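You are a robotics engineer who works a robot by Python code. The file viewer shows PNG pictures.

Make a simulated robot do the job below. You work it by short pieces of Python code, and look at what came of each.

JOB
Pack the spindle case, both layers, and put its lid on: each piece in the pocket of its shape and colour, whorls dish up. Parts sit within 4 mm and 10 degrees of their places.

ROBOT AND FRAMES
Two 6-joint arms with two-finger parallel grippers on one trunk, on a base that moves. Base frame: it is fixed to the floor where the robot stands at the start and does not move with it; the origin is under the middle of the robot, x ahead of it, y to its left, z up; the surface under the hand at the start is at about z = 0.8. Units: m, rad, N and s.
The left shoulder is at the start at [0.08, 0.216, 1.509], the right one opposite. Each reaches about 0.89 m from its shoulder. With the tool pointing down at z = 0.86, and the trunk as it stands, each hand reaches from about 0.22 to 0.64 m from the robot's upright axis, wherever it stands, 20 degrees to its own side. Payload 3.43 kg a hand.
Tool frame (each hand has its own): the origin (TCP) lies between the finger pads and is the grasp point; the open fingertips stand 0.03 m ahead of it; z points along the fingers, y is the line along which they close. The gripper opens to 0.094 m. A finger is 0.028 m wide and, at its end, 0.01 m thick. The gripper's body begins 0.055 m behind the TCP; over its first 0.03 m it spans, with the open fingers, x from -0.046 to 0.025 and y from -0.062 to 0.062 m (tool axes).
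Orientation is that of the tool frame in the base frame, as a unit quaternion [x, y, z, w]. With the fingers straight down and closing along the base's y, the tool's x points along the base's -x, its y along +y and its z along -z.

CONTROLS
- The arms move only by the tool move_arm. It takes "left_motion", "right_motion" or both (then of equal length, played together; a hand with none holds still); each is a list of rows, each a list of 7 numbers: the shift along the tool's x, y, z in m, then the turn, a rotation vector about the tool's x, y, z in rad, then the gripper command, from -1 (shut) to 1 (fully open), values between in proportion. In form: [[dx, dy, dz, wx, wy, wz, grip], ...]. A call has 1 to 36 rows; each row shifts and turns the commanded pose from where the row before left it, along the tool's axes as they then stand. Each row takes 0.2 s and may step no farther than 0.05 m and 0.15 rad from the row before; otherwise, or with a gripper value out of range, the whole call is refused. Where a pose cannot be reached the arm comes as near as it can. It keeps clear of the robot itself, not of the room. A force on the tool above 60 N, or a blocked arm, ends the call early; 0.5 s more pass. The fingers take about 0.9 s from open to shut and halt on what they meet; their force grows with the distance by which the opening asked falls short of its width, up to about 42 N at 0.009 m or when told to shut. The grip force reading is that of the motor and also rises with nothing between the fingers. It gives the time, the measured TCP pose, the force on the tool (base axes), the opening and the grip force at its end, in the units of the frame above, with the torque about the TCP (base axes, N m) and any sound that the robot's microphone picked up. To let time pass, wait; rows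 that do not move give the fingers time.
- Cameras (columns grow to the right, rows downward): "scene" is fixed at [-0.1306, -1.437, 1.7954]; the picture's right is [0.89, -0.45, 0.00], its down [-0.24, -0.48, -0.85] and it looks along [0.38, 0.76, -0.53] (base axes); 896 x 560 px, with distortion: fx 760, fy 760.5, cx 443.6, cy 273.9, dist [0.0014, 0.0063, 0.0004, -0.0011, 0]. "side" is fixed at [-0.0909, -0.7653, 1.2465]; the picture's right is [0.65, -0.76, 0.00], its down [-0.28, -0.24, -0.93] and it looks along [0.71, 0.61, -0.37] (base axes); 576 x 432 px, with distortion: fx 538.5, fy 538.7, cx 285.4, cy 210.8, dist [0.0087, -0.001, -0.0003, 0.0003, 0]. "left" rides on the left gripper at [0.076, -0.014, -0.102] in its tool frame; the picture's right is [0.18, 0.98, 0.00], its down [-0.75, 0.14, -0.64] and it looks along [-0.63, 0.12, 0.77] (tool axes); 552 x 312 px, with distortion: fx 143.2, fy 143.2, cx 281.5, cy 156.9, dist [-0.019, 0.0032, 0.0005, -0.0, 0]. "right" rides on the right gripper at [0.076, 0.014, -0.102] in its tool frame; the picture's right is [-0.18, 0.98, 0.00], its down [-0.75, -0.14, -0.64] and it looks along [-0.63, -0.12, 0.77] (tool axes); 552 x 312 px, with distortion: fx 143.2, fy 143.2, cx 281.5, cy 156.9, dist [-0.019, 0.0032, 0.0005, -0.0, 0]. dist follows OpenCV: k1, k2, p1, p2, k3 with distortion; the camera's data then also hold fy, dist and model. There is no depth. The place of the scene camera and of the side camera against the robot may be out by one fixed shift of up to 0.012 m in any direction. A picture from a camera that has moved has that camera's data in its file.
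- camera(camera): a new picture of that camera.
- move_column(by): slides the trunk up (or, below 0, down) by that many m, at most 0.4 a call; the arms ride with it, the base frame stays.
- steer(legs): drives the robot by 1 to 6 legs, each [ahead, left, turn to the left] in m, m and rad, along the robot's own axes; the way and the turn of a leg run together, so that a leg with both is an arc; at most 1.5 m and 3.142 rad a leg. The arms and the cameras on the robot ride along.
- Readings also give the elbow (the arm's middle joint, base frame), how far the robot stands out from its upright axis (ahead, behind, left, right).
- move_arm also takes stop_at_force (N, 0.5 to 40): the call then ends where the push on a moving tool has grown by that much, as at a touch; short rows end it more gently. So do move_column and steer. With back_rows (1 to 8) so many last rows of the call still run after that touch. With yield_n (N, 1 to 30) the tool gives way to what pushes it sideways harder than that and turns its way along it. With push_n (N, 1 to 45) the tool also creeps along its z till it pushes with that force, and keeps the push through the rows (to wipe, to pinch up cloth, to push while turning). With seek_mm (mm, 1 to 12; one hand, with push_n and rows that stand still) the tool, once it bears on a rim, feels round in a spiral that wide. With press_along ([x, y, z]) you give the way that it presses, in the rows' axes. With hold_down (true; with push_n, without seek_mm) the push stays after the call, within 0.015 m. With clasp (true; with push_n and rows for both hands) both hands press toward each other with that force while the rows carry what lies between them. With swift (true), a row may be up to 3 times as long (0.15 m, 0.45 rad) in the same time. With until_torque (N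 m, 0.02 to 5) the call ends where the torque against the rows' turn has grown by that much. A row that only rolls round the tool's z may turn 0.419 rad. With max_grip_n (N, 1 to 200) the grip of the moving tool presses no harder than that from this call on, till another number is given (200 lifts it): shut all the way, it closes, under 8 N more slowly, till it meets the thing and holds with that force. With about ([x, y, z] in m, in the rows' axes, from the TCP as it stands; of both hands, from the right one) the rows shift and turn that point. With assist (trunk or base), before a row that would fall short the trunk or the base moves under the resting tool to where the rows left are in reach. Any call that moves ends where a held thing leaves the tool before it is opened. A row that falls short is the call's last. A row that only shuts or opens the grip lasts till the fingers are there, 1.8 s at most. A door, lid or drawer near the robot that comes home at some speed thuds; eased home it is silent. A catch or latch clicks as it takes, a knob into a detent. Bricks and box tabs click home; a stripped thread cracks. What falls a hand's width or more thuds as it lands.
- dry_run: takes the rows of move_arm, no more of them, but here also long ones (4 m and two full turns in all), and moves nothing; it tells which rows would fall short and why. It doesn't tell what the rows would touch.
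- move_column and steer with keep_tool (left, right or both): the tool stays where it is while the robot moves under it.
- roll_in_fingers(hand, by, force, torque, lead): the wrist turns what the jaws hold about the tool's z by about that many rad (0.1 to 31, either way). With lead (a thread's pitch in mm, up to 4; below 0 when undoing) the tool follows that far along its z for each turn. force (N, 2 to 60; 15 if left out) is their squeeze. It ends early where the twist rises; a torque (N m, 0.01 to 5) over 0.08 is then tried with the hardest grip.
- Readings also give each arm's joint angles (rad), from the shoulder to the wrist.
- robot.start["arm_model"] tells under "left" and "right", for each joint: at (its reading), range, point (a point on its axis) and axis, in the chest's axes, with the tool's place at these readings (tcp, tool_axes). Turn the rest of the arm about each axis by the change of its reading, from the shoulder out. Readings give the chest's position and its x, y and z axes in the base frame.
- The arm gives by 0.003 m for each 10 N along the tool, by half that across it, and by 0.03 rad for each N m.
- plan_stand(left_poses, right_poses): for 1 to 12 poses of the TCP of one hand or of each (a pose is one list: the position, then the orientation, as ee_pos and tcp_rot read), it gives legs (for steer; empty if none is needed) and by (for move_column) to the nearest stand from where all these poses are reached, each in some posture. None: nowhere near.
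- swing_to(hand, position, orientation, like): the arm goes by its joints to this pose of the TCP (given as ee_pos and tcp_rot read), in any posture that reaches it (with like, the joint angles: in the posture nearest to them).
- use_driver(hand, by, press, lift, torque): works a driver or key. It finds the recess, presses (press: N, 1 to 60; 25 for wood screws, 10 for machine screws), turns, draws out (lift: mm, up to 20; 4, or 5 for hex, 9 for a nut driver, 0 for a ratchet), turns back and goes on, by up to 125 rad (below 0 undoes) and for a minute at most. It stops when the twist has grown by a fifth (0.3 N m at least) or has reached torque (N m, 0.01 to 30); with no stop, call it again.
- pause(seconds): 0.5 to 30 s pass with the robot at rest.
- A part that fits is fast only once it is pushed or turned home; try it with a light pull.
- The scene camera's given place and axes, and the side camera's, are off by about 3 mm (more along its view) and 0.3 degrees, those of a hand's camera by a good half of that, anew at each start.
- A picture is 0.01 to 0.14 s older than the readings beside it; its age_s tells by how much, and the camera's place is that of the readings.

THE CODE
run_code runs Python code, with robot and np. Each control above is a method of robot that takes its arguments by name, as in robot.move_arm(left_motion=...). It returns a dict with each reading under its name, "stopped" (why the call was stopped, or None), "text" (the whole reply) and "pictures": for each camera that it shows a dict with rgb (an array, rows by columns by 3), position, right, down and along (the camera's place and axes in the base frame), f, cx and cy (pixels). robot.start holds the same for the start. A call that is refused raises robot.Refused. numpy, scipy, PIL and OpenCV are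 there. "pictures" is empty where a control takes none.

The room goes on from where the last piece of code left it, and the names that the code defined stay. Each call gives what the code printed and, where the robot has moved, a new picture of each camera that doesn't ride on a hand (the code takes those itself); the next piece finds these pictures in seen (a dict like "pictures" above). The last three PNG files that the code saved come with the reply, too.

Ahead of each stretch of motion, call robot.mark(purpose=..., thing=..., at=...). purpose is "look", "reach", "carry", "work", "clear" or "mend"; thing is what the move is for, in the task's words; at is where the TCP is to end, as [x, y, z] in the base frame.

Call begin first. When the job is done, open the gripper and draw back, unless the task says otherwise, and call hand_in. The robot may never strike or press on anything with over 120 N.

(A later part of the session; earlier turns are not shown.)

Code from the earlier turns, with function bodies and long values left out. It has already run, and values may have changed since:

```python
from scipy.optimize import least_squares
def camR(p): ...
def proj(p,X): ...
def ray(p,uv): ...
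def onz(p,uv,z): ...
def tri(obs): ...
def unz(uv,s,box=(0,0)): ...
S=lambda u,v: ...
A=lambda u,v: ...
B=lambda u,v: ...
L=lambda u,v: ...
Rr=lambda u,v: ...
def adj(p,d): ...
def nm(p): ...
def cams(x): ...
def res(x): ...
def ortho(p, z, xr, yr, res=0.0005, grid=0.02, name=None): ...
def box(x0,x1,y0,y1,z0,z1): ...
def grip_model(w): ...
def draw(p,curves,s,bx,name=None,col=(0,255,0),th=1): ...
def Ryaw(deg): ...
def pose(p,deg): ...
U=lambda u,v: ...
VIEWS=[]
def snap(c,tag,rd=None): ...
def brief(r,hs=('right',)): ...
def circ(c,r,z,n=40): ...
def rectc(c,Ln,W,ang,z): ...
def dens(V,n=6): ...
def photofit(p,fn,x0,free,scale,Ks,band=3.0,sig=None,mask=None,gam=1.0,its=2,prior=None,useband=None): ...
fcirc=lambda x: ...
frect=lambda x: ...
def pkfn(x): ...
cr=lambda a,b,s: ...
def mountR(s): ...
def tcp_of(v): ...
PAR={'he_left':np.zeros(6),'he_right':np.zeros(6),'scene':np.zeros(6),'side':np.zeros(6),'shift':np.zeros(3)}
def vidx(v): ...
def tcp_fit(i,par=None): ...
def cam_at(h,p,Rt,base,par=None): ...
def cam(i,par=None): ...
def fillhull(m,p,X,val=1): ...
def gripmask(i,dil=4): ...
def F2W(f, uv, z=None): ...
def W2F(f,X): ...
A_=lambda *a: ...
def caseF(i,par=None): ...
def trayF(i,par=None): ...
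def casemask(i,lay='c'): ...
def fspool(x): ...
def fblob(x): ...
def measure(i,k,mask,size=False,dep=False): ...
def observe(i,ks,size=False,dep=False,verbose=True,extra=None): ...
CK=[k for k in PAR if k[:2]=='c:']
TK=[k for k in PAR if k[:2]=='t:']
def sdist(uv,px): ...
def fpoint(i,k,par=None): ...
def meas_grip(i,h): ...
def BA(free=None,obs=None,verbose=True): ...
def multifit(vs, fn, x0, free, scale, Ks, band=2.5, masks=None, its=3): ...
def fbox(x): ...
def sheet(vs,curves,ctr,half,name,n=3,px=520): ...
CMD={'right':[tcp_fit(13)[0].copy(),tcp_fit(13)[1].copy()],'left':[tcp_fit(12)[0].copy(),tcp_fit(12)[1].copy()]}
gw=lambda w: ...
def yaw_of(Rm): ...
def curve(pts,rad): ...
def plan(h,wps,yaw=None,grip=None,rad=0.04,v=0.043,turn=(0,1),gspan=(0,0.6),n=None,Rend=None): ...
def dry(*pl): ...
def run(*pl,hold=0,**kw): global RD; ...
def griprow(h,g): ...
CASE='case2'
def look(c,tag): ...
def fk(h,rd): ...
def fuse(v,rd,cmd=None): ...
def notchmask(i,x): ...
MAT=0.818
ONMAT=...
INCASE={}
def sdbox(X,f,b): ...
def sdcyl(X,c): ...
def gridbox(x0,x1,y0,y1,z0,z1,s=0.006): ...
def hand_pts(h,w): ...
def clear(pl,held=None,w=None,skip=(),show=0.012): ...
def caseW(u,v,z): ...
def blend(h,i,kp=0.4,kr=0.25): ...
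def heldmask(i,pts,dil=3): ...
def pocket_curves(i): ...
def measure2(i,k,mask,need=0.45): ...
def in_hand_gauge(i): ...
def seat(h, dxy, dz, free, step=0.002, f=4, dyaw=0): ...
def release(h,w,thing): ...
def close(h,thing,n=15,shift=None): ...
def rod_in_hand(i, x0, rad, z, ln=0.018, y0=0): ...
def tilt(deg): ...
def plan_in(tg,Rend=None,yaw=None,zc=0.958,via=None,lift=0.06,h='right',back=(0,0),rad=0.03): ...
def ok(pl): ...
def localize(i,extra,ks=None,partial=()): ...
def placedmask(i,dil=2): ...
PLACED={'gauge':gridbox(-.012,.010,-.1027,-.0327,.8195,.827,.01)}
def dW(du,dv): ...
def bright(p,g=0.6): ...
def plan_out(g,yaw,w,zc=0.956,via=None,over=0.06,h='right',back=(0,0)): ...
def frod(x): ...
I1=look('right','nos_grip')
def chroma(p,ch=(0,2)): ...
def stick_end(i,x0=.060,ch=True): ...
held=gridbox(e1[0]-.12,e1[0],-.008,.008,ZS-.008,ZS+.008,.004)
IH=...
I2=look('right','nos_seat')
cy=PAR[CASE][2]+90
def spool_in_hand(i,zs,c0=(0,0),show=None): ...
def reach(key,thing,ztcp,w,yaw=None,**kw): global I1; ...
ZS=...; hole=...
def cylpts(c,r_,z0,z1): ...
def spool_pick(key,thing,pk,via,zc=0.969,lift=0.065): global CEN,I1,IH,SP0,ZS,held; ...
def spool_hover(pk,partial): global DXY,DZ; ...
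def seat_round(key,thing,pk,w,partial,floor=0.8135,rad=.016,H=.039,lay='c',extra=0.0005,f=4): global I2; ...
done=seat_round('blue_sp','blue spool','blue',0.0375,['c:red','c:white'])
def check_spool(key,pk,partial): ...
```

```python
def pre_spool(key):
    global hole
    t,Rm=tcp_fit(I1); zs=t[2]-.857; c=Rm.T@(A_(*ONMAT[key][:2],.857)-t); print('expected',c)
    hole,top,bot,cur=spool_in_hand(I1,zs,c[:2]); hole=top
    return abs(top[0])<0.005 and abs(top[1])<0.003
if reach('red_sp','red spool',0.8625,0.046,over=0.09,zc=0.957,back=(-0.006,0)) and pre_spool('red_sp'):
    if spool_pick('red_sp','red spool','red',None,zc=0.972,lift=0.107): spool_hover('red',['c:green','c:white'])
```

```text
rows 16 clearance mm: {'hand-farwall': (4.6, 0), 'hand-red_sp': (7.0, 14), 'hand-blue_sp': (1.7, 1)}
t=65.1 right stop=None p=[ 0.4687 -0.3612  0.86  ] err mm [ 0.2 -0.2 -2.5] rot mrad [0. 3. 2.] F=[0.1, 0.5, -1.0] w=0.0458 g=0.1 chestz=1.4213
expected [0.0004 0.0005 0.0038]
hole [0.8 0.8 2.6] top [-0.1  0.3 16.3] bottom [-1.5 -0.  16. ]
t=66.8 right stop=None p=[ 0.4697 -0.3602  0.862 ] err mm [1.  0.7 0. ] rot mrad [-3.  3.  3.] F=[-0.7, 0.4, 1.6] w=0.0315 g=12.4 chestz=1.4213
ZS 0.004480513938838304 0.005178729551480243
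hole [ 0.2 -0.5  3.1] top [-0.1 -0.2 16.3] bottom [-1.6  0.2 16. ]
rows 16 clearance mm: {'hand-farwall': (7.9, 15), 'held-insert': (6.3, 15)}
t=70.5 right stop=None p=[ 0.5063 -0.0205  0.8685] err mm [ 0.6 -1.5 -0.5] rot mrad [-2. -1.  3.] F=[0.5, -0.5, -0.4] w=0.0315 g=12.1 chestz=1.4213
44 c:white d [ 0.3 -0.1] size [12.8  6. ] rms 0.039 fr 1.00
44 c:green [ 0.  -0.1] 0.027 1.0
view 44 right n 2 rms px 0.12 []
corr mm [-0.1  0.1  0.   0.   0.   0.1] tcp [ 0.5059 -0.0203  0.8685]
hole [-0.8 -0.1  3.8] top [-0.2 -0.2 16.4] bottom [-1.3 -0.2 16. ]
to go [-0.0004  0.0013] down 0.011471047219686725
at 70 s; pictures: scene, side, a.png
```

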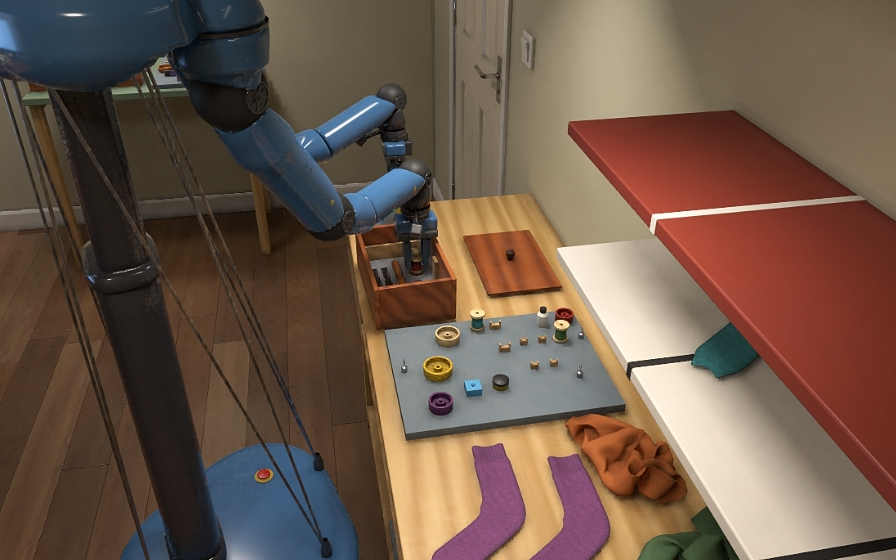

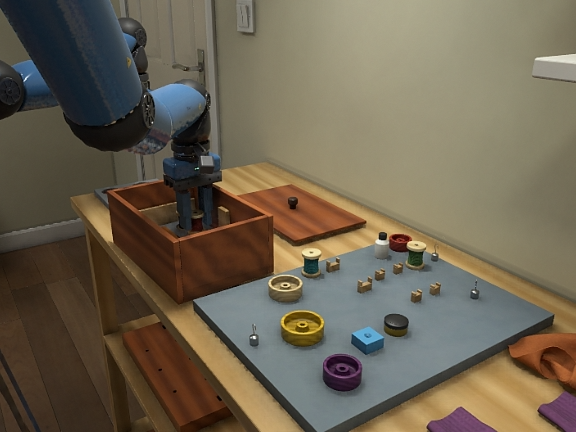

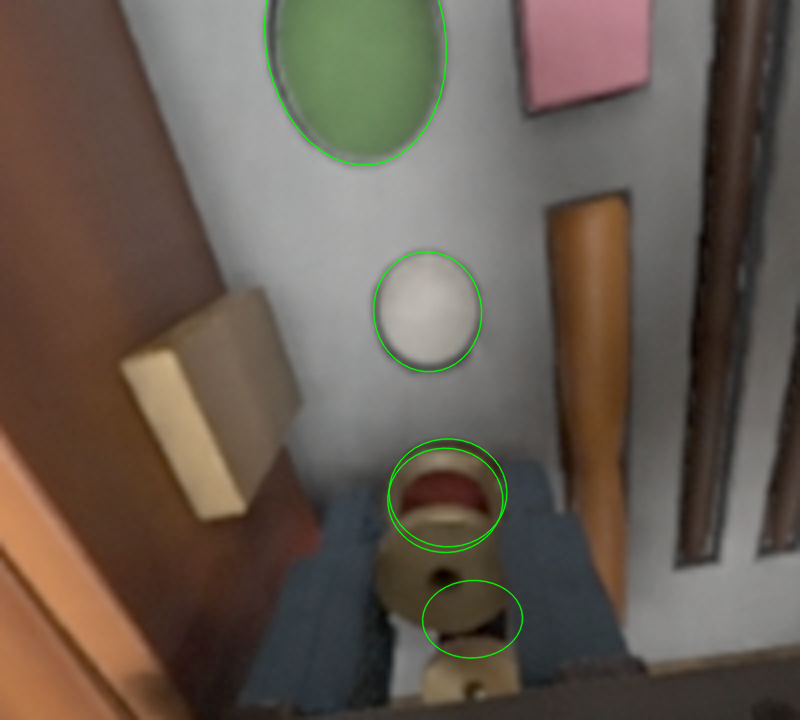

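```python
done=seat_round('red_sp','red spool','red',0.0375,['c:green','c:white'],floor=0.8125,extra=0.0012); print(done)
if done: check_spool('red_sp','red',['c:green','c:white'])
def fbottle(x): return [np.vstack([circ(x,x[2],x[3]),circ(x,x[2],MAT),circ(x,.006,x[3]+.005)])]
def fcap(x): return [np.vstack([circ(x,x[2],x[3]),circ(x,x[2],x[3]-x[4])])]
vs=[0,1,15,4,12]+[i for i,v in enumerate(VIEWS) if v['tag'] in('nos_pre',)]
CAP=multifit(vs,fcap,[.6595,-.3329,.006,.860,.009],[0,1,2,3],[.001]*5,[12,3],band=2,its=3); print(CAP)
BO=A_(CAP[0],CAP[1],.012,.846)
sheet([1,12,vs[-1]],[circ(CAP,CAP[2],CAP[3]),circ(BO,BO[2],BO[3]),circ(BO,BO[2],MAT)],A_(*CAP[:2],.84),0.035,'b.png',px=400)
```

```text
t=72.1 right stop=None p=[ 0.505  -0.0184  0.8583] err mm [-0.7 -0.3  2.2] rot mrad [-1. -1.  3.] F=[-0.3, 0.1, -0.8] w=0.0315 g=12.0 chestz=1.4213
45 c:white d [0.5 0.9] size [12.8  6. ] rms 0.039 fr 1.00
45 c:green [0.2 0.8] 0.026 1.0
view 45 right n 2 rms px 0.13 []
corr mm [-0.3 -0.8 -0.1 -0.1  0.   0.1] tcp [ 0.5055 -0.0188  0.8578]
bottom z 0.8142719221910292 off [-0.0002  0.0001]
t=72.9 right stop=None p=[ 0.5047 -0.0172  0.8565] err mm [-0.9  1.1 -0.1] rot mrad [-1. -1.  2.] F=[-0.2, -0.7, -0.3] w=0.0373 g=0.0 chestz=1.4213
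True
46 c:white d [0.  1.1] size [12.8  6. ] rms 0.037 fr 1.00
46 c:green [-0.2  1.5] 0.032 1.0
view 46 right n 2 rms px 0.23 []
corr mm [ 0.  -1.2  0.3 -0.3  0.   0.2] tcp [ 0.5048 -0.0187  0.8563]
hole [ 0.4 -0.5  3.7] top [ 0.5 -1.1 16.3] bottom [-0.1 -1.  16. ]
top centre off pocket [ 0.0001 -0.0012]
[ 0.6591 -0.333   0.0065  0.8607  0.009 ]
at 73 s; pictures: scene, side, a.png, b.png
```

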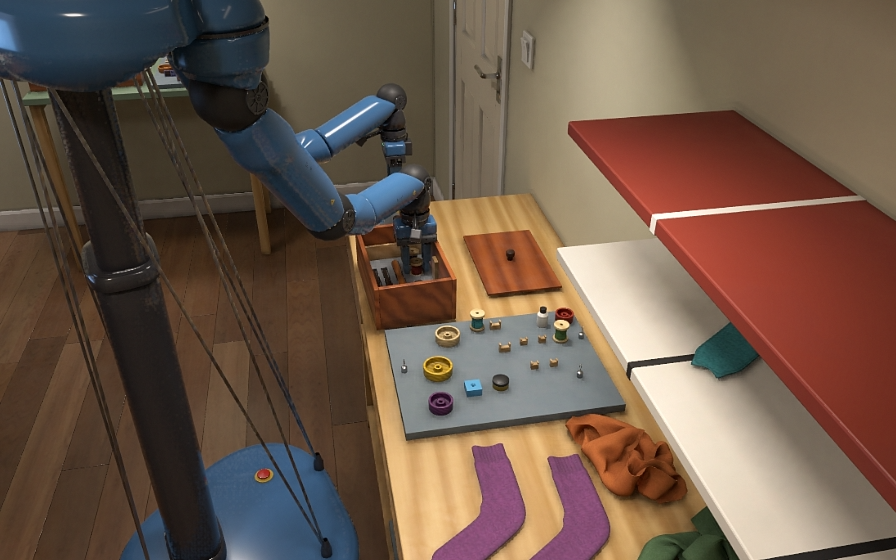

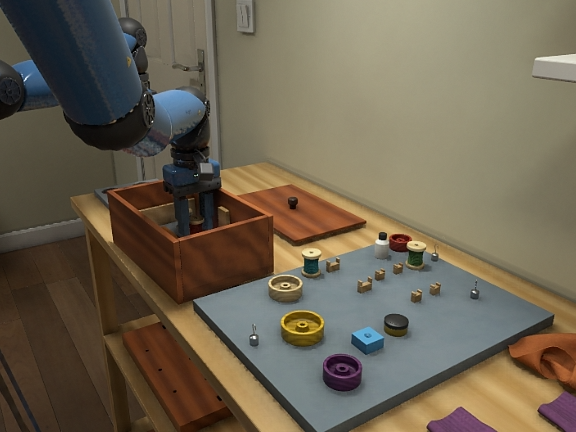

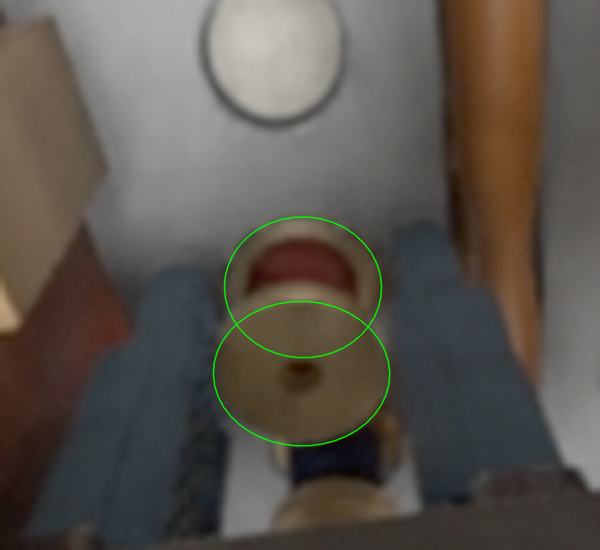

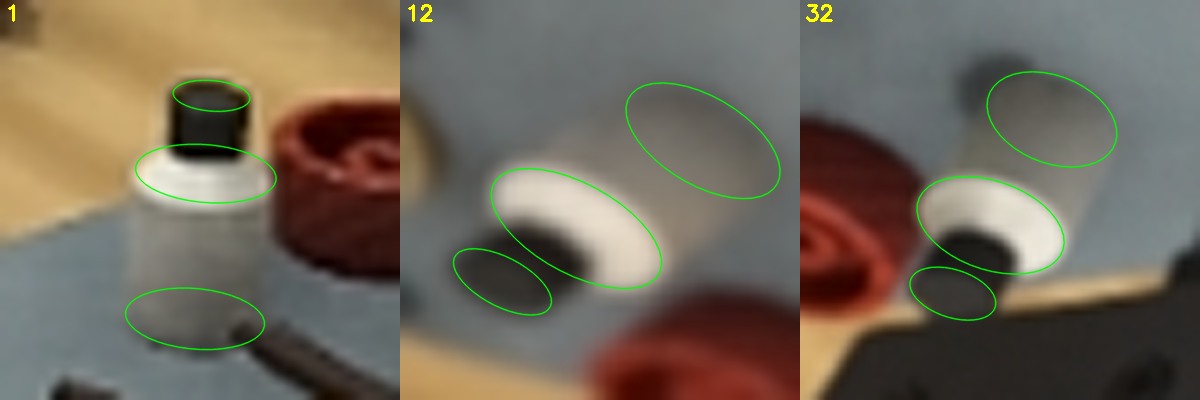

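```python
ONMAT['bottle']=(.6588,-.333,.012,.861)
def plan_out(g,yaw,w,zc=0.956,via=None,over=0.06,h='right',back=(0,0)):
    p0=CMD[h][0]; pts=[p0+[0,0,0.04],A_(p0[0]+back[0],p0[1]+back[1],zc)] if np.any(back) else [A_(p0[0],p0[1],zc)]
    rad=[0.015]*(len(pts)-1)+[0.025]
    if via is not None: pts.append(A_(*via)); rad.append(0.08)
    pts+=[g+[0,0,over],g]
    return plan(h,pts,yaw=yaw,grip=gw(w),rad=rad+[0.035],turn=(0.15,0.75),gspan=(0.25,0.6))
for key,z in(('bottle',.864),('green_sp',.8625)):
    pr=plan_out(A_(*ONMAT[key][:2],z),cy,0.036,zc=0.962,over=0.085); dry(pr)
```

```text
every row is in reach
right hand would fall short: row 16, 17 (row 16: the arm is stretched; short by 0.003 m and 0.0 rad; the last pose is in reach with the trunk moved by -0.15 m; with assist the robot looks for a place from which the rows are in reach)
at 73 s; pictures: scene, side
```

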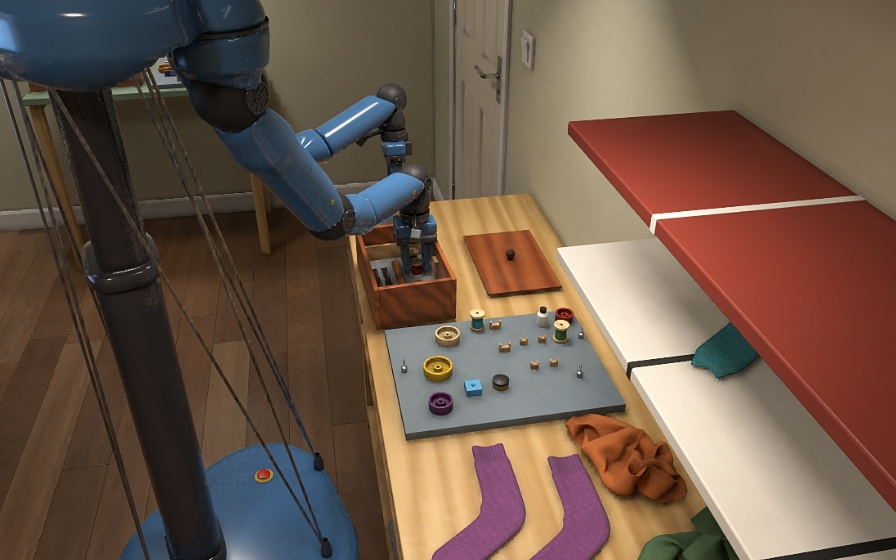

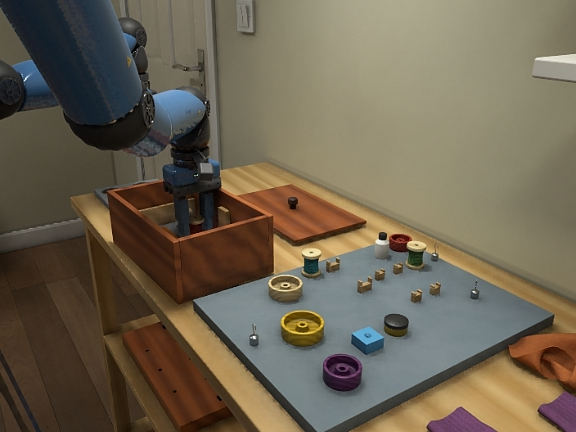

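```python
def bottle_in_hand(i,zm,c0):
    # zm: tool z of the bottle's foot
    t,Rm=tcp_fit(i); p=cam(i); W=lambda Q:t+Q@Rm.T; g=gripmask(i,2)
    o=photofit(p,lambda x:[W(np.vstack([circ(x,x[2],zm-.0425),circ(x,x[2],zm-.033)]))],[*c0,.007],[0,1,2],[.001]*3,[12,3],band=2.2,mask=g,its=3); cap=o['x']
    m=np.zeros(g.shape,np.uint8); fillhull(m,p,W(circ(cap,.0145,zm-.022))); fillhull(m,p,W(circ(cap,.0145,zm-.035)))
    o=photofit(p,lambda x:[W(np.vstack([circ(x,x[2],zm-.001),circ(x,x[2],zm-.027)]))],[*cap[:2],.012],[0,1],[.001]*3,[12,12],mask=g|(m>0)); bot=o['x']
    print('cap',(cap*1000).round(1),'foot',(bot*1000).round(1))
    return cap,bot,[W(circ(cap,.007,zm-.0425)),W(circ(cap,.012,zm-.027)),W(circ(cap,.012,zm))]
if reach('bottle','white bottle',0.865,0.035,over=0.085,zc=0.962):
    t,Rm=tcp_fit(I1); zm=t[2]-MAT; c=Rm.T@(A_(*ONMAT['bottle'][:2],MAT)-t); print(c,RD['right_joint angles'])
    cap,bot,cur=bottle_in_hand(I1,zm,c[:2]); draw(bright(cam(I1),.8),cur,5,(220,70,340,190),'a.png')
```

```text
rows 16 clearance mm: {'hand-farwall': (5.4, 0), 'hand-redw': (6.6, 15), 'hand-bottle': (5.5, 14), 'hand-red_sp': (2.5, 0)}
t=77.2 right stop=None p=[ 0.6582 -0.3316  0.8636] err mm [-0.6  1.4 -1.4] rot mrad [-0. -0. -4.] F=[0.8, -0.6, 0.4] w=0.0366 g=0.0 chestz=1.4213
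[ 0.0013 -0.0011  0.0454] [0.03, 0.822, 0.0, 0.435, -0.002, -1.257, -1.377]
cap [-0.1 -2.2  6.8] foot [ 0.7 -2.1 12. ]
at 77 s; pictures: scene, side, a.png
```

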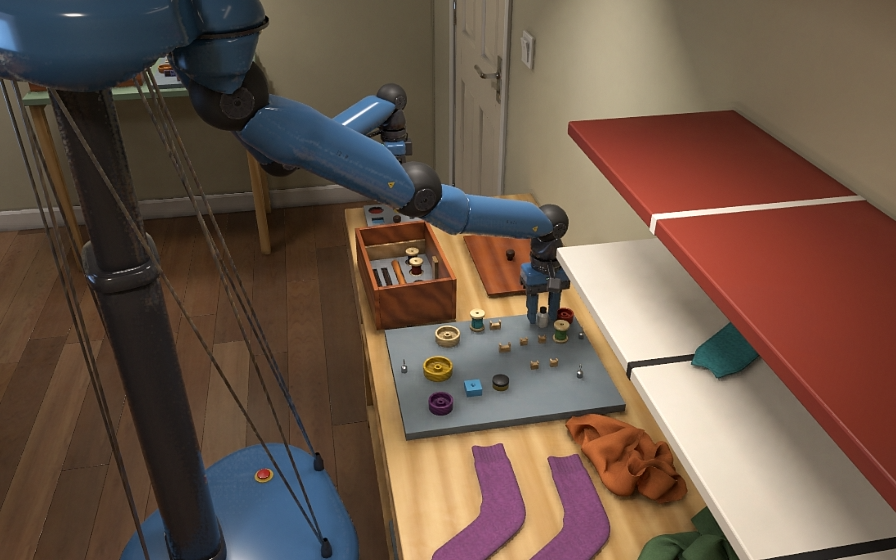

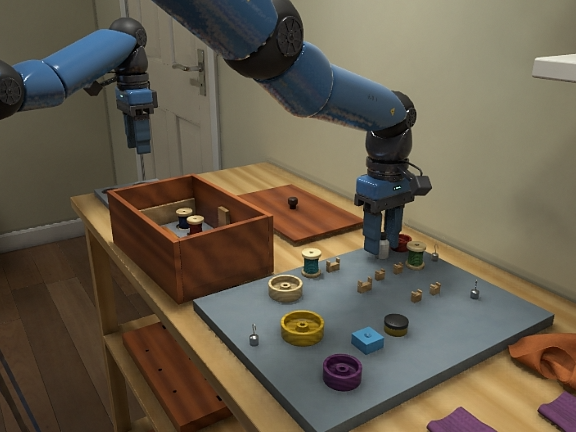

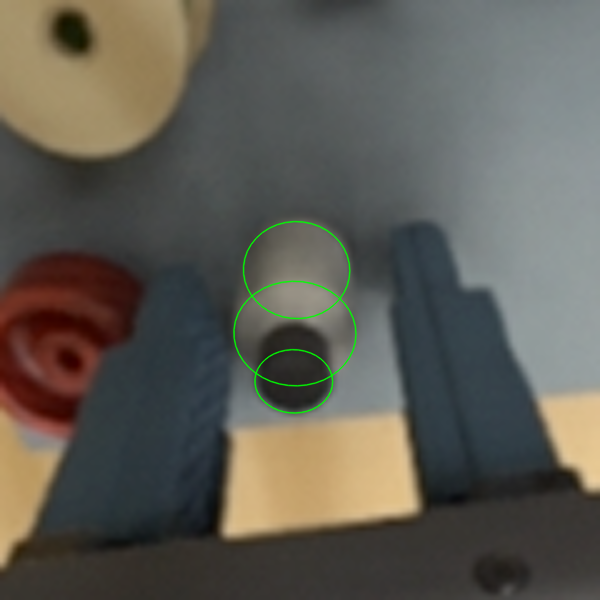

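```python
r=close('right','white bottle',15,Rm@A_(0,-0.0015,0)); I1=look('right','bottle_grip'); blend('right',I1,.4,.15)
t,Rm=tcp_fit(I1); zm=(2*t[2]+tcp_fit(I1-1)[0][2])/3-MAT; print(zm,t[2]-MAT)
cap,bot,cur=bottle_in_hand(I1,zm,(0,0)); CEN=A_((cap[0]+bot[0])/2,0,zm); held=np.vstack([cylpts(CEN,.012,zm-.03,zm),cylpts(CEN,.007,zm-.043,zm-.03)])
tg=caseW(*PAR['c:white'],0.8195+.006)-tilt(0)@CEN
pc=plan_in(tg,Rend=tilt(0),via=None,zc=0.973,back=(-0.006,0),lift=0.108); clear(pc,held,w=.024,skip=['bottle'],show=0.012)
if 0.021<r['right_width']<0.026 and ok(pc):
    ONMAT.pop('bottle'); robot.mark(purpose='carry',thing='white bottle',at=(tg-[0,0,.012]).round(4).tolist())
    run(pc); IH=look('right','bottle_hover'); blend('right',IH,.3,.2)
    localize(IH,heldmask(IH,held,2)|placedmask(IH),partial=['c:green','c:teal'])
    cap,bot,cur=bottle_in_hand(IH,zm,CEN[:2]); t,Rm=tcp_fit(IH); X=t+Rm@CEN; P_=fpoint(IH,'c:white')
    DXY=P_[:2]-X[:2]; DZ=X[2]-0.8135; print('to go',W2F(caseF(IH),P_)-W2F(caseF(IH),X),'down',DZ)
    draw(bright(cam(IH),.7),pocket_curves(IH)[2:5]+cur[2:],4,(200,0,350,180),'a.png')
```

```text
t=79.6 right stop=None p=[ 0.6598 -0.333   0.8635] err mm [-0.2 -0.1 -1. ] rot mrad [-1.  2. -4.] F=[-0.4, -0.4, 0.3] w=0.0232 g=12.2 chestz=1.4213
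0.04529473857067556 0.04522498418503684
cap [-1.1 -0.4  6.7] foot [-0.8  1.4 12. ]
rows 15 clearance mm: {'hand-rib': (7.8, 14), 'hand-redw': (11.1, 0), 'held-insert': (6.3, 14)}
t=82.9 right stop=None p=[ 0.4926 -0.0652  0.87  ] err mm [ 1.1 -0.9 -0.8] rot mrad [-1.  4. -4.] F=[-0.6, 0.3, -0.3] w=0.0232 g=12.2 chestz=1.4213
49 c:green d [0.1 0.7] size [17.  6.] rms 0.020 fr 1.00
49 c:teal d [-0.4  1. ] size [17.  6.] rms 0.026 fr 0.63
view 49 right n 2 rms px 0.37 []
corr mm [-0.  -0.7  0.1 -0.2  0.   0.1] tcp [ 0.4926 -0.0661  0.8703]
cap [-1.  -0.2  6.6] foot [-0.5  0.1 12. ]
to go [-0.0014  0.0016] down 0.011479766256633162
at 83 s; pictures: scene, side, a.png
```

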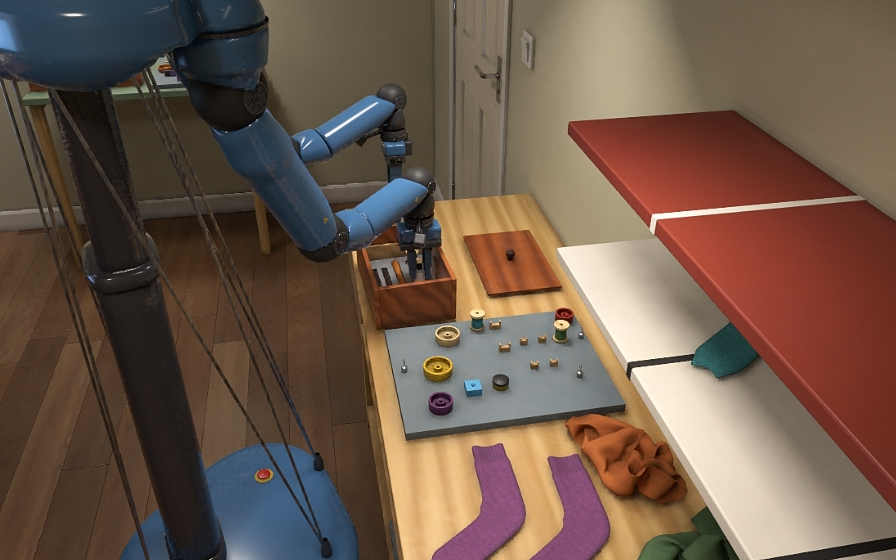

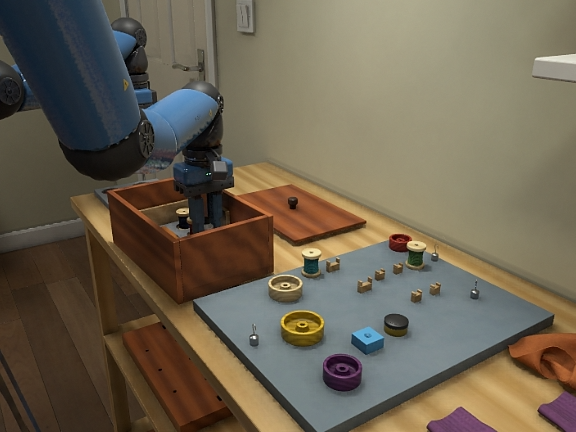

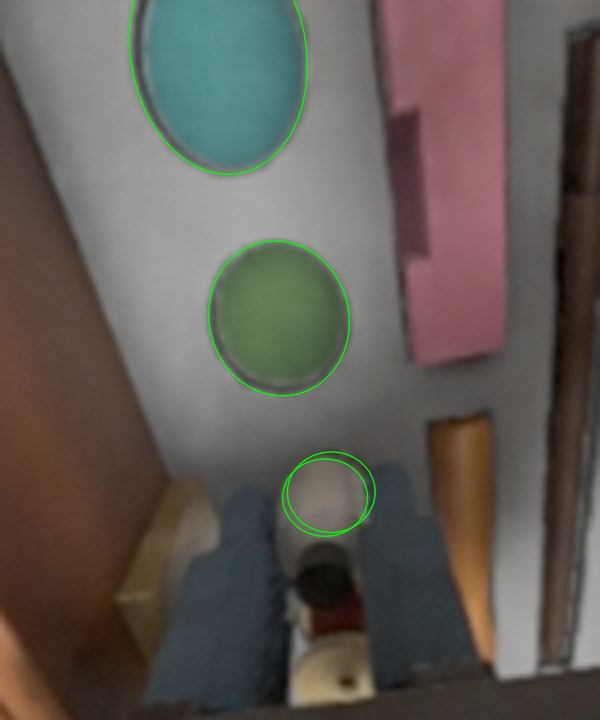

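```python
done=seat_round('bottle','white bottle','white',0.030,['c:green','c:teal'],floor=0.8125,extra=0.0012,rad=.012,H=.0425); print(done)
if done:
    i=look('right','bottle_rel'); localize(i,heldmask(i,held,2)|placedmask(i),partial=['c:green','c:teal']); t,Rm=tcp_fit(i); Pw=fpoint(i,'c:white')
    draw(bright(cam(i),.7),[circ(Pw,.013,.8195),circ(Pw,.007,.8545)],5,(220,70,340,180),'a.png')
    g=A_(*ONMAT['green_sp'][:2],0.8625+0.04)
    pr=plan_out(g,cy,0.046,zc=0.962,over=0.058); clear(pr,show=0.008)
    if ok(pr):
        robot.mark(purpose='reach',thing='green spool',at=(g-[0,0,.04]).round(4).tolist()); run(pr); I1=look('right','green_over'); blend('right',I1,.3,.2)
        t,Rm=tcp_fit(I1); zs=t[2]-.857; c=Rm.T@(A_(*ONMAT['green_sp'][:2],.857)-t); print('expected',c); hole,top,bot,cur=spool_in_hand(I1,zs,c[:2])
        draw(bright(cam(I1),.8),cur,3,(170,20,390,190),'b.png')
```

```text
t=84.5 right stop=None p=[ 0.4913 -0.0621  0.8586] err mm [0.4 0.7 0.7] rot mrad [-4.  1. -3.] F=[0.3, 0.0, 0.3] w=0.0232 g=12.2 chestz=1.4213
50 c:green d [0.3 1.3] size [17.  6.] rms 0.021 fr 1.00
50 c:teal [-0.3  1.5] 0.021 1.0
view 50 right n 2 rms px 0.38 []
corr mm [-0.1 -1.2  0.  -0.3  0.   0.3] tcp [ 0.4911 -0.063   0.8588]
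bottom z 0.8134739502487134 off [-0.0007  0.0011]
t=85.3 right stop=None p=[ 0.4907 -0.0622  0.8595] err mm [-0.2  0.6  1.3] rot mrad [ 7. -2.  0.] F=[-0.5, -0.3, -0.4] w=0.0299 g=0.1 chestz=1.4213
True
51 c:green d [0.3 0.9] size [17.  6.] rms 0.021 fr 1.00
51 c:teal [-0.2  1. ] 0.023 1.0
view 51 right n 2 rms px 0.26 []
corr mm [-0.1 -0.9  0.  -0.2  0.   0.2] tcp [ 0.4904 -0.0627  0.8591]
rows 15 clearance mm: {'hand-farwall': (7.5, 0), 'hand-rib': (5.7, 0), 'hand-bottle': (2.1, 0)}
t=88.8 right stop=None p=[ 0.6638 -0.3953  0.9006] err mm [-0.5  0.  -1.9] rot mrad [ 1. -4. -3.] F=[-0.4, 0.7, 0.4] w=0.0461 g=0.0 chestz=1.4213
expected [-0.     -0.0001  0.0441]
hole [-0.2 -1.3  2.9] top [-0.2 -1.3 16.7] bottom [-2.3 -1.4 16. ]
at 89 s; pictures: scene, side, a.png, b.png
```

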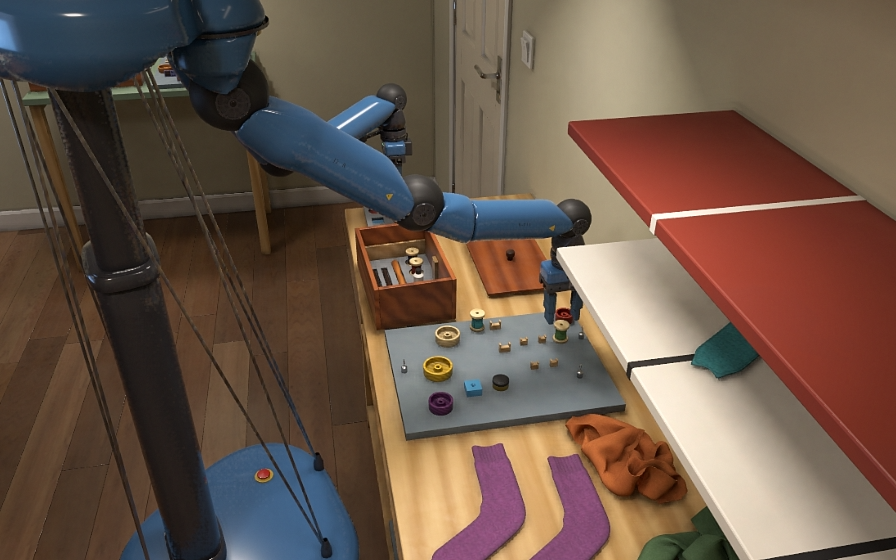

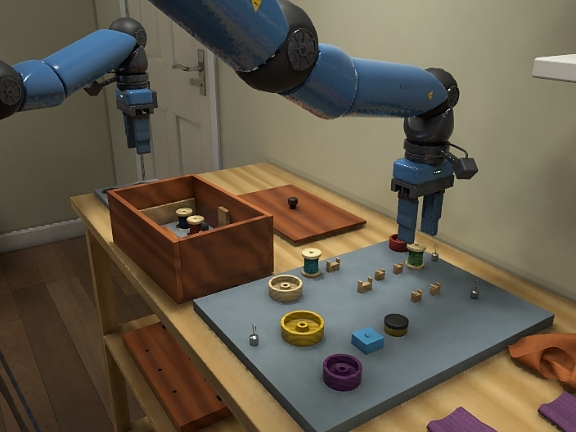

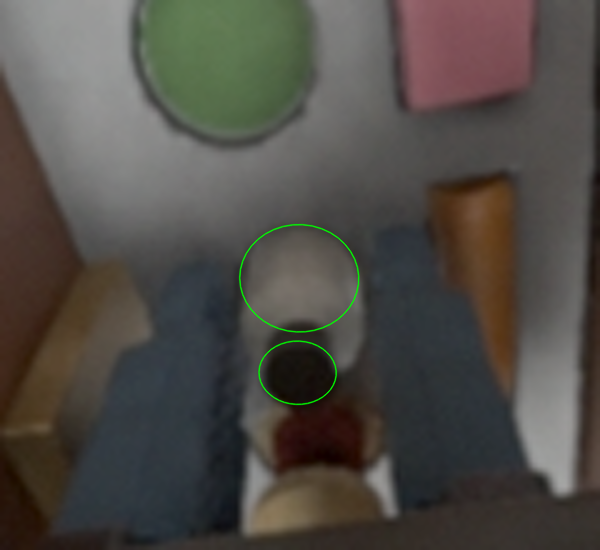

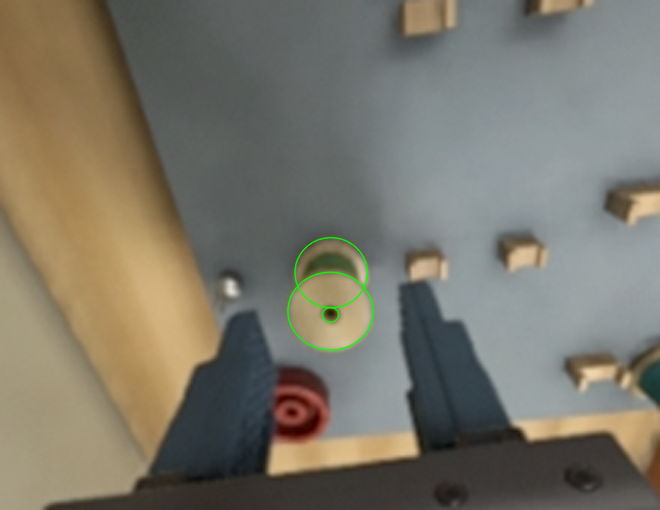

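```python
p=cam(I1); t,Rm=tcp_fit(I1)
for uv in [(408,256),(411,284),(446,252),(447,276)]:
    print([ (Rm.T@(onz(p,unz(uv,3,(170,20)),z)-t))[:2] for z in (.830,.836)])
print('hook',Rm.T@(onz(p,unz((230,287),3,(170,20)),.828)-t))
```

```text
[array([0.0058, 0.0319]), array([0.0082, 0.0313])]
[array([-0.0064,  0.0321]), array([-0.0036,  0.0315])]
[array([0.0046, 0.047 ]), array([0.007 , 0.0459])]
[array([-0.0056,  0.0472]), array([-0.0029,  0.0461])]
hook [ 0.0058 -0.0441  0.0732]
at 89 s; pictures: none, as the robot has not moved
```

```python
def column(by,**kw):
    global RD
    z0=RD['chest position'][2]; r=robot.move_column(by=by,**kw); RD=r
    print('column',r['stopped'],r['chest position'],r['right_ee_pos'],r['left_ee_pos'],r['right_contact_force'])
    for h in CMD:
        if kw.get('keep_tool') not in (h,'both'): CMD[h][0]=CMD[h][0]+[0,0,by if not r['stopped'] else r['chest position'][2]-z0]
    return r
robot.mark(purpose='reach',thing='green spool',at=[.664,-.395,.869])
r=column(-0.0315,stop_at_force=5); I1=look('right','green_pre'); blend('right',I1,.3,.2)
if not r['stopped'] and pre_spool('green_sp'):
    key,thing,pk='green_sp','green spool','green'
    r=close('right',thing,15); I1=look('right',key+'_grip'); blend('right',I1,.4,.15)
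    t,Rm=tcp_fit(I1); ZS=(2*t[2]+tcp_fit(I1-1)[0][2])/3-.857; print('ZS',ZS,t[2]-.857)
    SP0=spool_in_hand(I1,ZS,(hole[0],0)); CEN=A_((2*SP0[1][0]+SP0[2][0])/3,0,ZS+.039)
    held=cylpts(CEN,.016,ZS,ZS+.039); tg=caseW(*PAR['c:'+pk],0.8195+.006)-tilt(0)@CEN
    if 0.029<r['right_width']<0.034:
        robot.mark(purpose='carry',thing=thing,at=(tg-[0,0,.012]).round(4).tolist()); column(0.0315); ONMAT.pop(key)
        pc=plan_in(tg,Rend=tilt(0),zc=0.976,back=(-0.006,0),lift=0.072); clear(pc,held,w=.032,show=0.012)
        if ok(pc):
            run(pc); IH=look('right',key+'_hover'); blend('right',IH,.3,.2); spool_hover('green',['c:teal'])
```

```text
column None [-0.0028, -0.0988, 1.3912] [0.6641, -0.3949, 0.871] [0.5613, 0.2247, 0.9301] [0.0, -0.9, 0.6]
expected [ 0.0003 -0.0002  0.0139]
hole [-0.5 -1.3  3.1] top [-0.5 -1.7 16.4] bottom [-1.4 -1.2 16. ]
t=93.2 right stop=None p=[ 0.6636 -0.3951  0.8705] err mm [-0.6  0.1 -0.2] rot mrad [ 1. -0. -2.] F=[-0.1, 0.2, 0.0] w=0.0312 g=12.8 chestz=1.3913
ZS 0.013830141720508005 0.013813695383000923
hole [-1.4  0.4  2.9] top [-1.7 -0.1 16.3] bottom [-2.6  0.5 16. ]
column None [-0.0021, -0.0988, 1.4215] [0.6638, -0.3965, 0.9025] [0.5597, 0.2259, 0.9602] [0.4, 0.2, -0.1]
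rows 15 clearance mm: {'hand-farwall': (7.8, 14), 'held-insert': (6.3, 14)}
t=97.8 right stop=None p=[ 0.4832 -0.1119  0.8787] err mm [-1.7 -0.2  0.4] rot mrad [2. 1. 0.] F=[0.2, 0.1, -1.0] w=0.0312 g=12.3 chestz=1.4215
55 c:teal d [-0.8  1.6] size [17.  6.] rms 0.017 fr 1.00
view 55 right n 1 rms px 0.19 []
corr mm [ 0.6 -1.4 -0.1 -0.3 -0.2  0.2] tcp [ 0.484  -0.113   0.8788]
hole [-2.2  0.7  3.2] top [-2.3  0.4 16.4] bottom [-1.9  0.2 16. ]
to go [0.0006 0.0015] down 0.012422360657144527
at 98 s; pictures: scene, side, a.png
```

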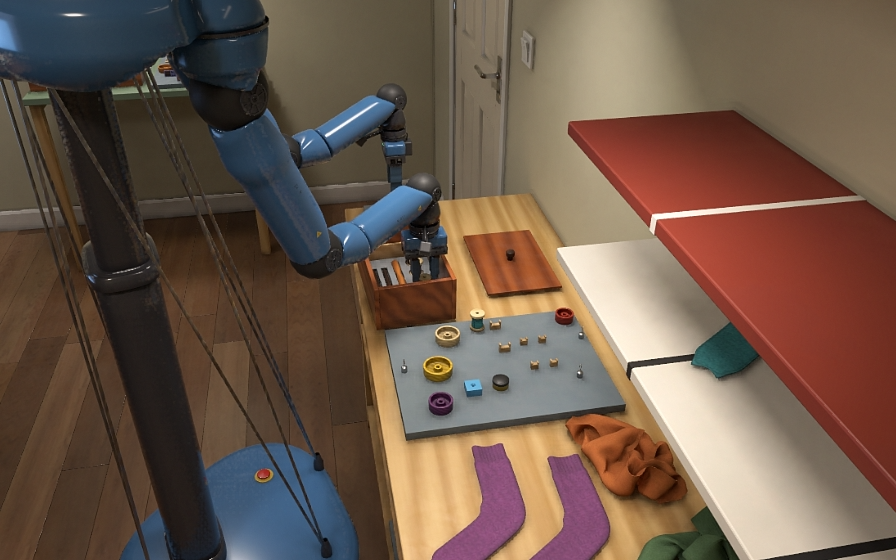

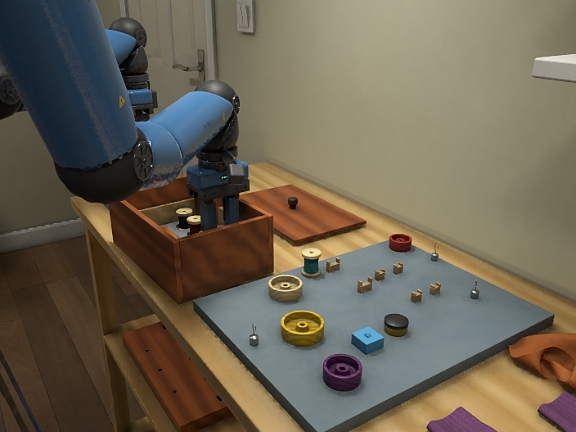

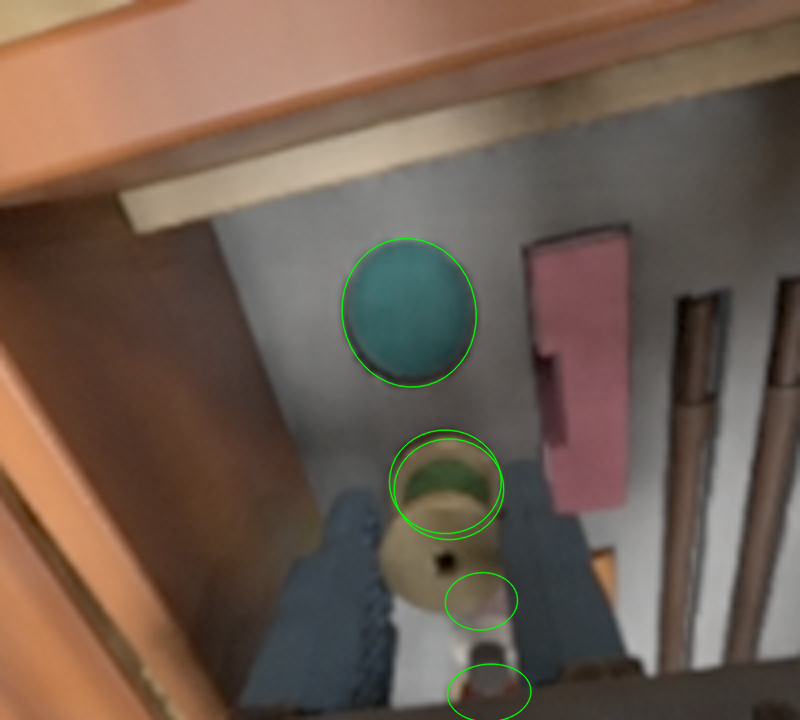

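```python
SD=BA(verbose=False)
for k in ('he_right','zc','case2','c:blue','c:red','c:white','c:green','c:teal'): print(k,PAR[k],SD[k]*1000)
spool_hover('green',['c:teal'])
done=seat_round('green_sp','green spool','green',0.0375,['c:teal'],floor=0.8125,extra=0.0012); print(done)
if done: check_spool('green_sp','green',['c:teal'])
```

```text
he_right [-0.0021  0.0003 -0.0003 -0.0014 -0.001   0.0017] [0.2443 0.1323 0.2538 0.8054 1.3531 0.8418]
zc [0.819] [0.3353]
case2 [  0.4554  -0.054  -12.7416] [ 0.2349  0.2414 70.9047]
c:blue [0.0415 0.0939] [0.1    0.1726]
c:red [0.0414 0.0466] [0.1743 0.1896]
c:white [ 0.0374 -0.0006] [0.1739 0.1525]
c:green [ 0.0415 -0.0472] [0.1592 0.1523]
c:teal [ 0.0414 -0.0939] [0.1366 0.1726]
55 c:teal d [-0.1  0.1] size [17.  6.] rms 0.017 fr 1.00
view 55 right n 1 rms px 0.08 []
corr mm [ 0.4 -0.7 -0.1 -0.1 -0.1  0.1] tcp [ 0.4837 -0.1123  0.8788]
hole [-2.2  0.7  3.2] top [-2.2  0.4 16.4] bottom [-1.8  0.2 16. ]
to go [0.0009 0.0014] down 0.012504915060599586
t=99.5 right stop=None p=[ 0.4852 -0.1103  0.8653] err mm [-0.5  0.2  0.5] rot mrad [0. 3. 0.] F=[0.4, 0.2, -0.1] w=0.0312 g=12.4 chestz=1.4203
56 c:teal d [-0.4  0.3] size [17.  6.] rms 0.019 fr 1.00
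view 56 right n 1 rms px 0.05 []
corr mm [ 0.3 -0.3 -0.  -0.1 -0.1  0.1] tcp [ 0.4857 -0.1106  0.8659]
bottom z 0.8130835155138029 off [0.0005 0.0006]
t=100.6 right stop=None p=[ 0.4836 -0.111   0.8663] err mm [-2.1 -0.4  1.2] rot mrad [ 1. -2.  1.] F=[0.1, 0.5, -0.1] w=0.0379 g=0.0 chestz=1.4203
True
57 c:teal d [-0.6 -0.4] size [17.  6.] rms 0.019 fr 1.00
view 57 right n 1 rms px 0.07 []
corr mm [ 0.5  0.3  0.1  0.  -0.1  0.1] tcp [ 0.4849 -0.111   0.8659]
hole [-1.3  0.4  3.3] top [-1.5 -0.3 16.1] bottom [-1.1 -0.4 16. ]
top centre off pocket [ 0.0002 -0.0004]
at 101 s; pictures: scene, side, a.png
```

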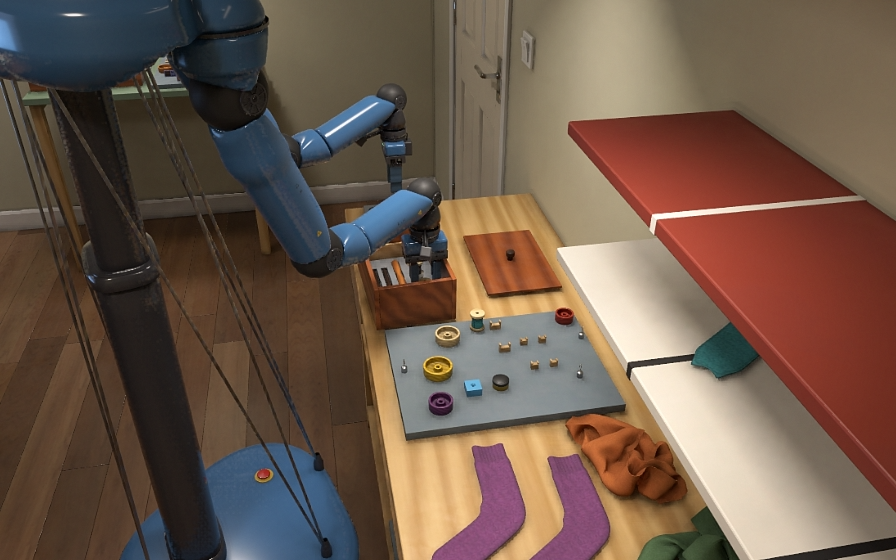

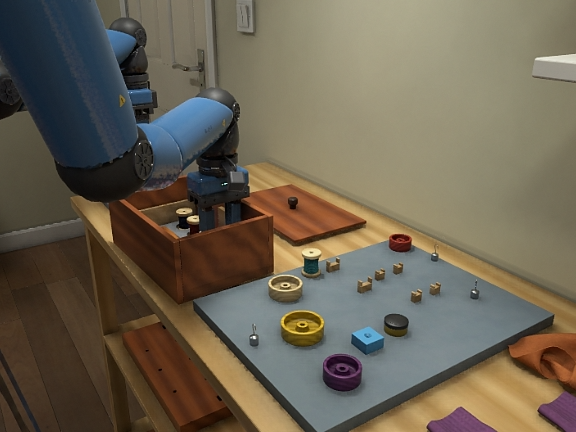

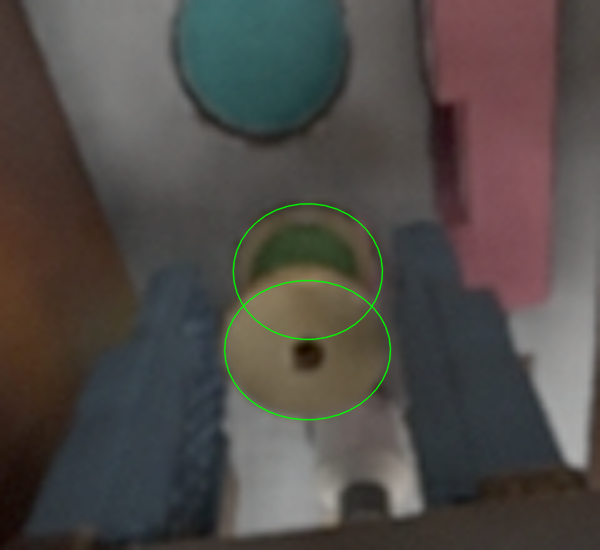

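```python
from scipy.ndimage import map_coordinates,gaussian_filter1d
def edge_obs(p,A,B,n,mask=None,srch=3.,thr=4):
    ts=np.linspace(0,1,n); X=A+ts[:,None]*(B-A); c=(X-p['position'])@camR(p).T
    good=(c[:,2]>0.02)&(np.hypot(c[:,0],c[:,1])<2.2*c[:,2]); uv=proj(p,X); tg=proj(p,X+(B-A)*1e-3)-uv; tg/=np.linalg.norm(tg,axis=1,keepdims=True); nn=np.c_[-tg[:,1],tg[:,0]]
    Hh,Ww=p['rgb'].shape[:2]; img=p['rgb'].astype(float); s=np.arange(-srch-1,srch+1.01,.25); out=[]
    for j in np.where(good)[0]:
        if not(5<uv[j,0]<Ww-6 and 5<uv[j,1]<Hh-6): continue
        if mask is not None and mask[int(round(uv[j,1])),int(round(uv[j,0]))]: continue
        q=uv[j]+s[:,None,None]*nn[j]+np.arange(-2,3)[None,:,None]*tg[j]
        pr=np.stack([map_coordinates(img[...,k],[q[...,1],q[...,0]],order=1).mean(1) for k in range(3)],1)
        g=np.linalg.norm(gaussian_filter1d(pr,2,axis=0,order=1),axis=1)*4; k=4+np.argmax(g[4:-4])
        if k in(4,len(g)-5) or g[k]<thr: continue
        d=s[k]+.25*.5*(g[k-1]-g[k+1])/(g[k-1]-2*g[k]+g[k+1]); out.append((ts[j],uv[j]+d*nn[j],nn[j],d))
    return out
RIM=A_(0,0,.080,.133,.088,.141,.908,0)   # u0,v0,a_in,b_in,a_out,b_out,z,dangle
def rim_edges(f,R_=None):
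    R_=RIM if R_ is None else R_; ff=A_(*F2W(f,R_[:2])[:2],f[2]+R_[7],R_[6]); E_={}
    for n_,a,b in(('i',R_[2],R_[3]),('o',R_[4],R_[5])):
        for s in(1,-1):
            E_['u%+d%s'%(s,n_)]=F2W(ff,[(s*a,-.125),(s*a,.125)]); E_['v%+d%s'%(s,n_)]=F2W(ff,[(-.073,s*b),(.073,s*b)])
    return E_
def rim_obs(i,srch=3.,extra=None):
    p=cam(i); m=gripmask(i,6)
    if extra is not None: m=m|extra
    o=[]
    for k,(a,b) in rim_edges(caseF(i)).items():
        dist=np.linalg.norm((a+b)/2-p['position'])
        o+=[(k,*e) for e in edge_obs(p,a,b,25,m,min(srch,max(1.5,0.003*p['f']/dist*srch/3*1.5)))]
    return o
def edge_res(p,Ed,o):
    X=np.array([Ed[k][0]+t*(Ed[k][1]-Ed[k][0]) for k,t,*_ in o]); return ((proj(p,X)-np.array([e[2] for e in o]))*np.array([e[3] for e in o])).sum(1)
RV=[0,1,2,3,12,17,21,22,25,26,30,34,39,44,49,55,56,57]
for srch in (5,3):
    RO={i:rim_obs(i,srch) for i in RV}; CS={i:cam(i) for i in RV}
    so=least_squares(lambda d:np.concatenate([edge_res(CS[i],rim_edges(caseF(i),RIM+d*A_(*[.001]*7,.2)),RO[i]) for i in RV]+[d*.1]),np.zeros(8),loss='cauchy',f_scale=.7)
    RIM=RIM+so.x*A_(*[.001]*7,.2); print(RIM)
for i in (2,12,17,21,25,39,55,56,57):
    e=edge_res(CS[i],rim_edges(caseF(i)),RO[i]); ks=np.array([o[0] for o in RO[i]]); print(i,{str(k):(round(float(np.median(e[ks==k])),1),int((ks==k).sum())) for k in sorted(set(ks)) if (ks==k).sum()>3})
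draw(cam(56),[np.linspace(a,b,40) for a,b in rim_edges(caseF(56)).values()],2.4,(0,0,552,230),'a.png');
```

```text
[ 0.0011 -0.0006  0.0803  0.1302  0.0895  0.14    0.9077  0.1573]
[ 0.0012 -0.0007  0.0802  0.1304  0.0896  0.14    0.9078  0.1716]
2 {'u+1i': (0.2, 22), 'u+1o': (0.1, 20), 'v+1i': (0.3, 24), 'v+1o': (0.2, 24), 'v-1i': (1.2, 11), 'v-1o': (0.8, 11)}
12 {'u+1i': (0.5, 17), 'u+1o': (0.1, 15), 'v+1i': (-0.3, 25), 'v+1o': (-0.1, 25), 'v-1i': (1.0, 7), 'v-1o': (1.2, 6)}
17 {'u+1i': (0.2, 16), 'u+1o': (0.1, 14), 'v+1i': (-0.2, 18), 'v+1o': (0.0, 19)}
21 {'u+1i': (0.7, 7), 'u+1o': (0.6, 8), 'u-1i': (-0.5, 7), 'u-1o': (-0.9, 9), 'v-1i': (3.0, 12)}
25 {'u+1i': (0.1, 7), 'u+1o': (-0.8, 7), 'u-1i': (-0.2, 6), 'u-1o': (-0.5, 6)}
39 {'u+1i': (-0.3, 8), 'u+1o': (-0.6, 8), 'u-1i': (0.3, 8), 'u-1o': (0.1, 7)}
55 {'u+1i': (-0.4, 6), 'u+1o': (-0.4, 7), 'u-1i': (0.7, 10), 'u-1o': (1.6, 11), 'v-1i': (-0.9, 11)}
56 {'u+1i': (-0.8, 6), 'u+1o': (-0.3, 6), 'u-1i': (-0.2, 9), 'u-1o': (1.3, 9), 'v-1i': (0.0, 4)}
57 {'u+1i': (0.2, 6), 'u+1o': (1.0, 6), 'u-1i': (-1.4, 9), 'u-1o': (-0.2, 9), 'v-1i': (0.0, 4)}
at 101 s; pictures: a.png
```

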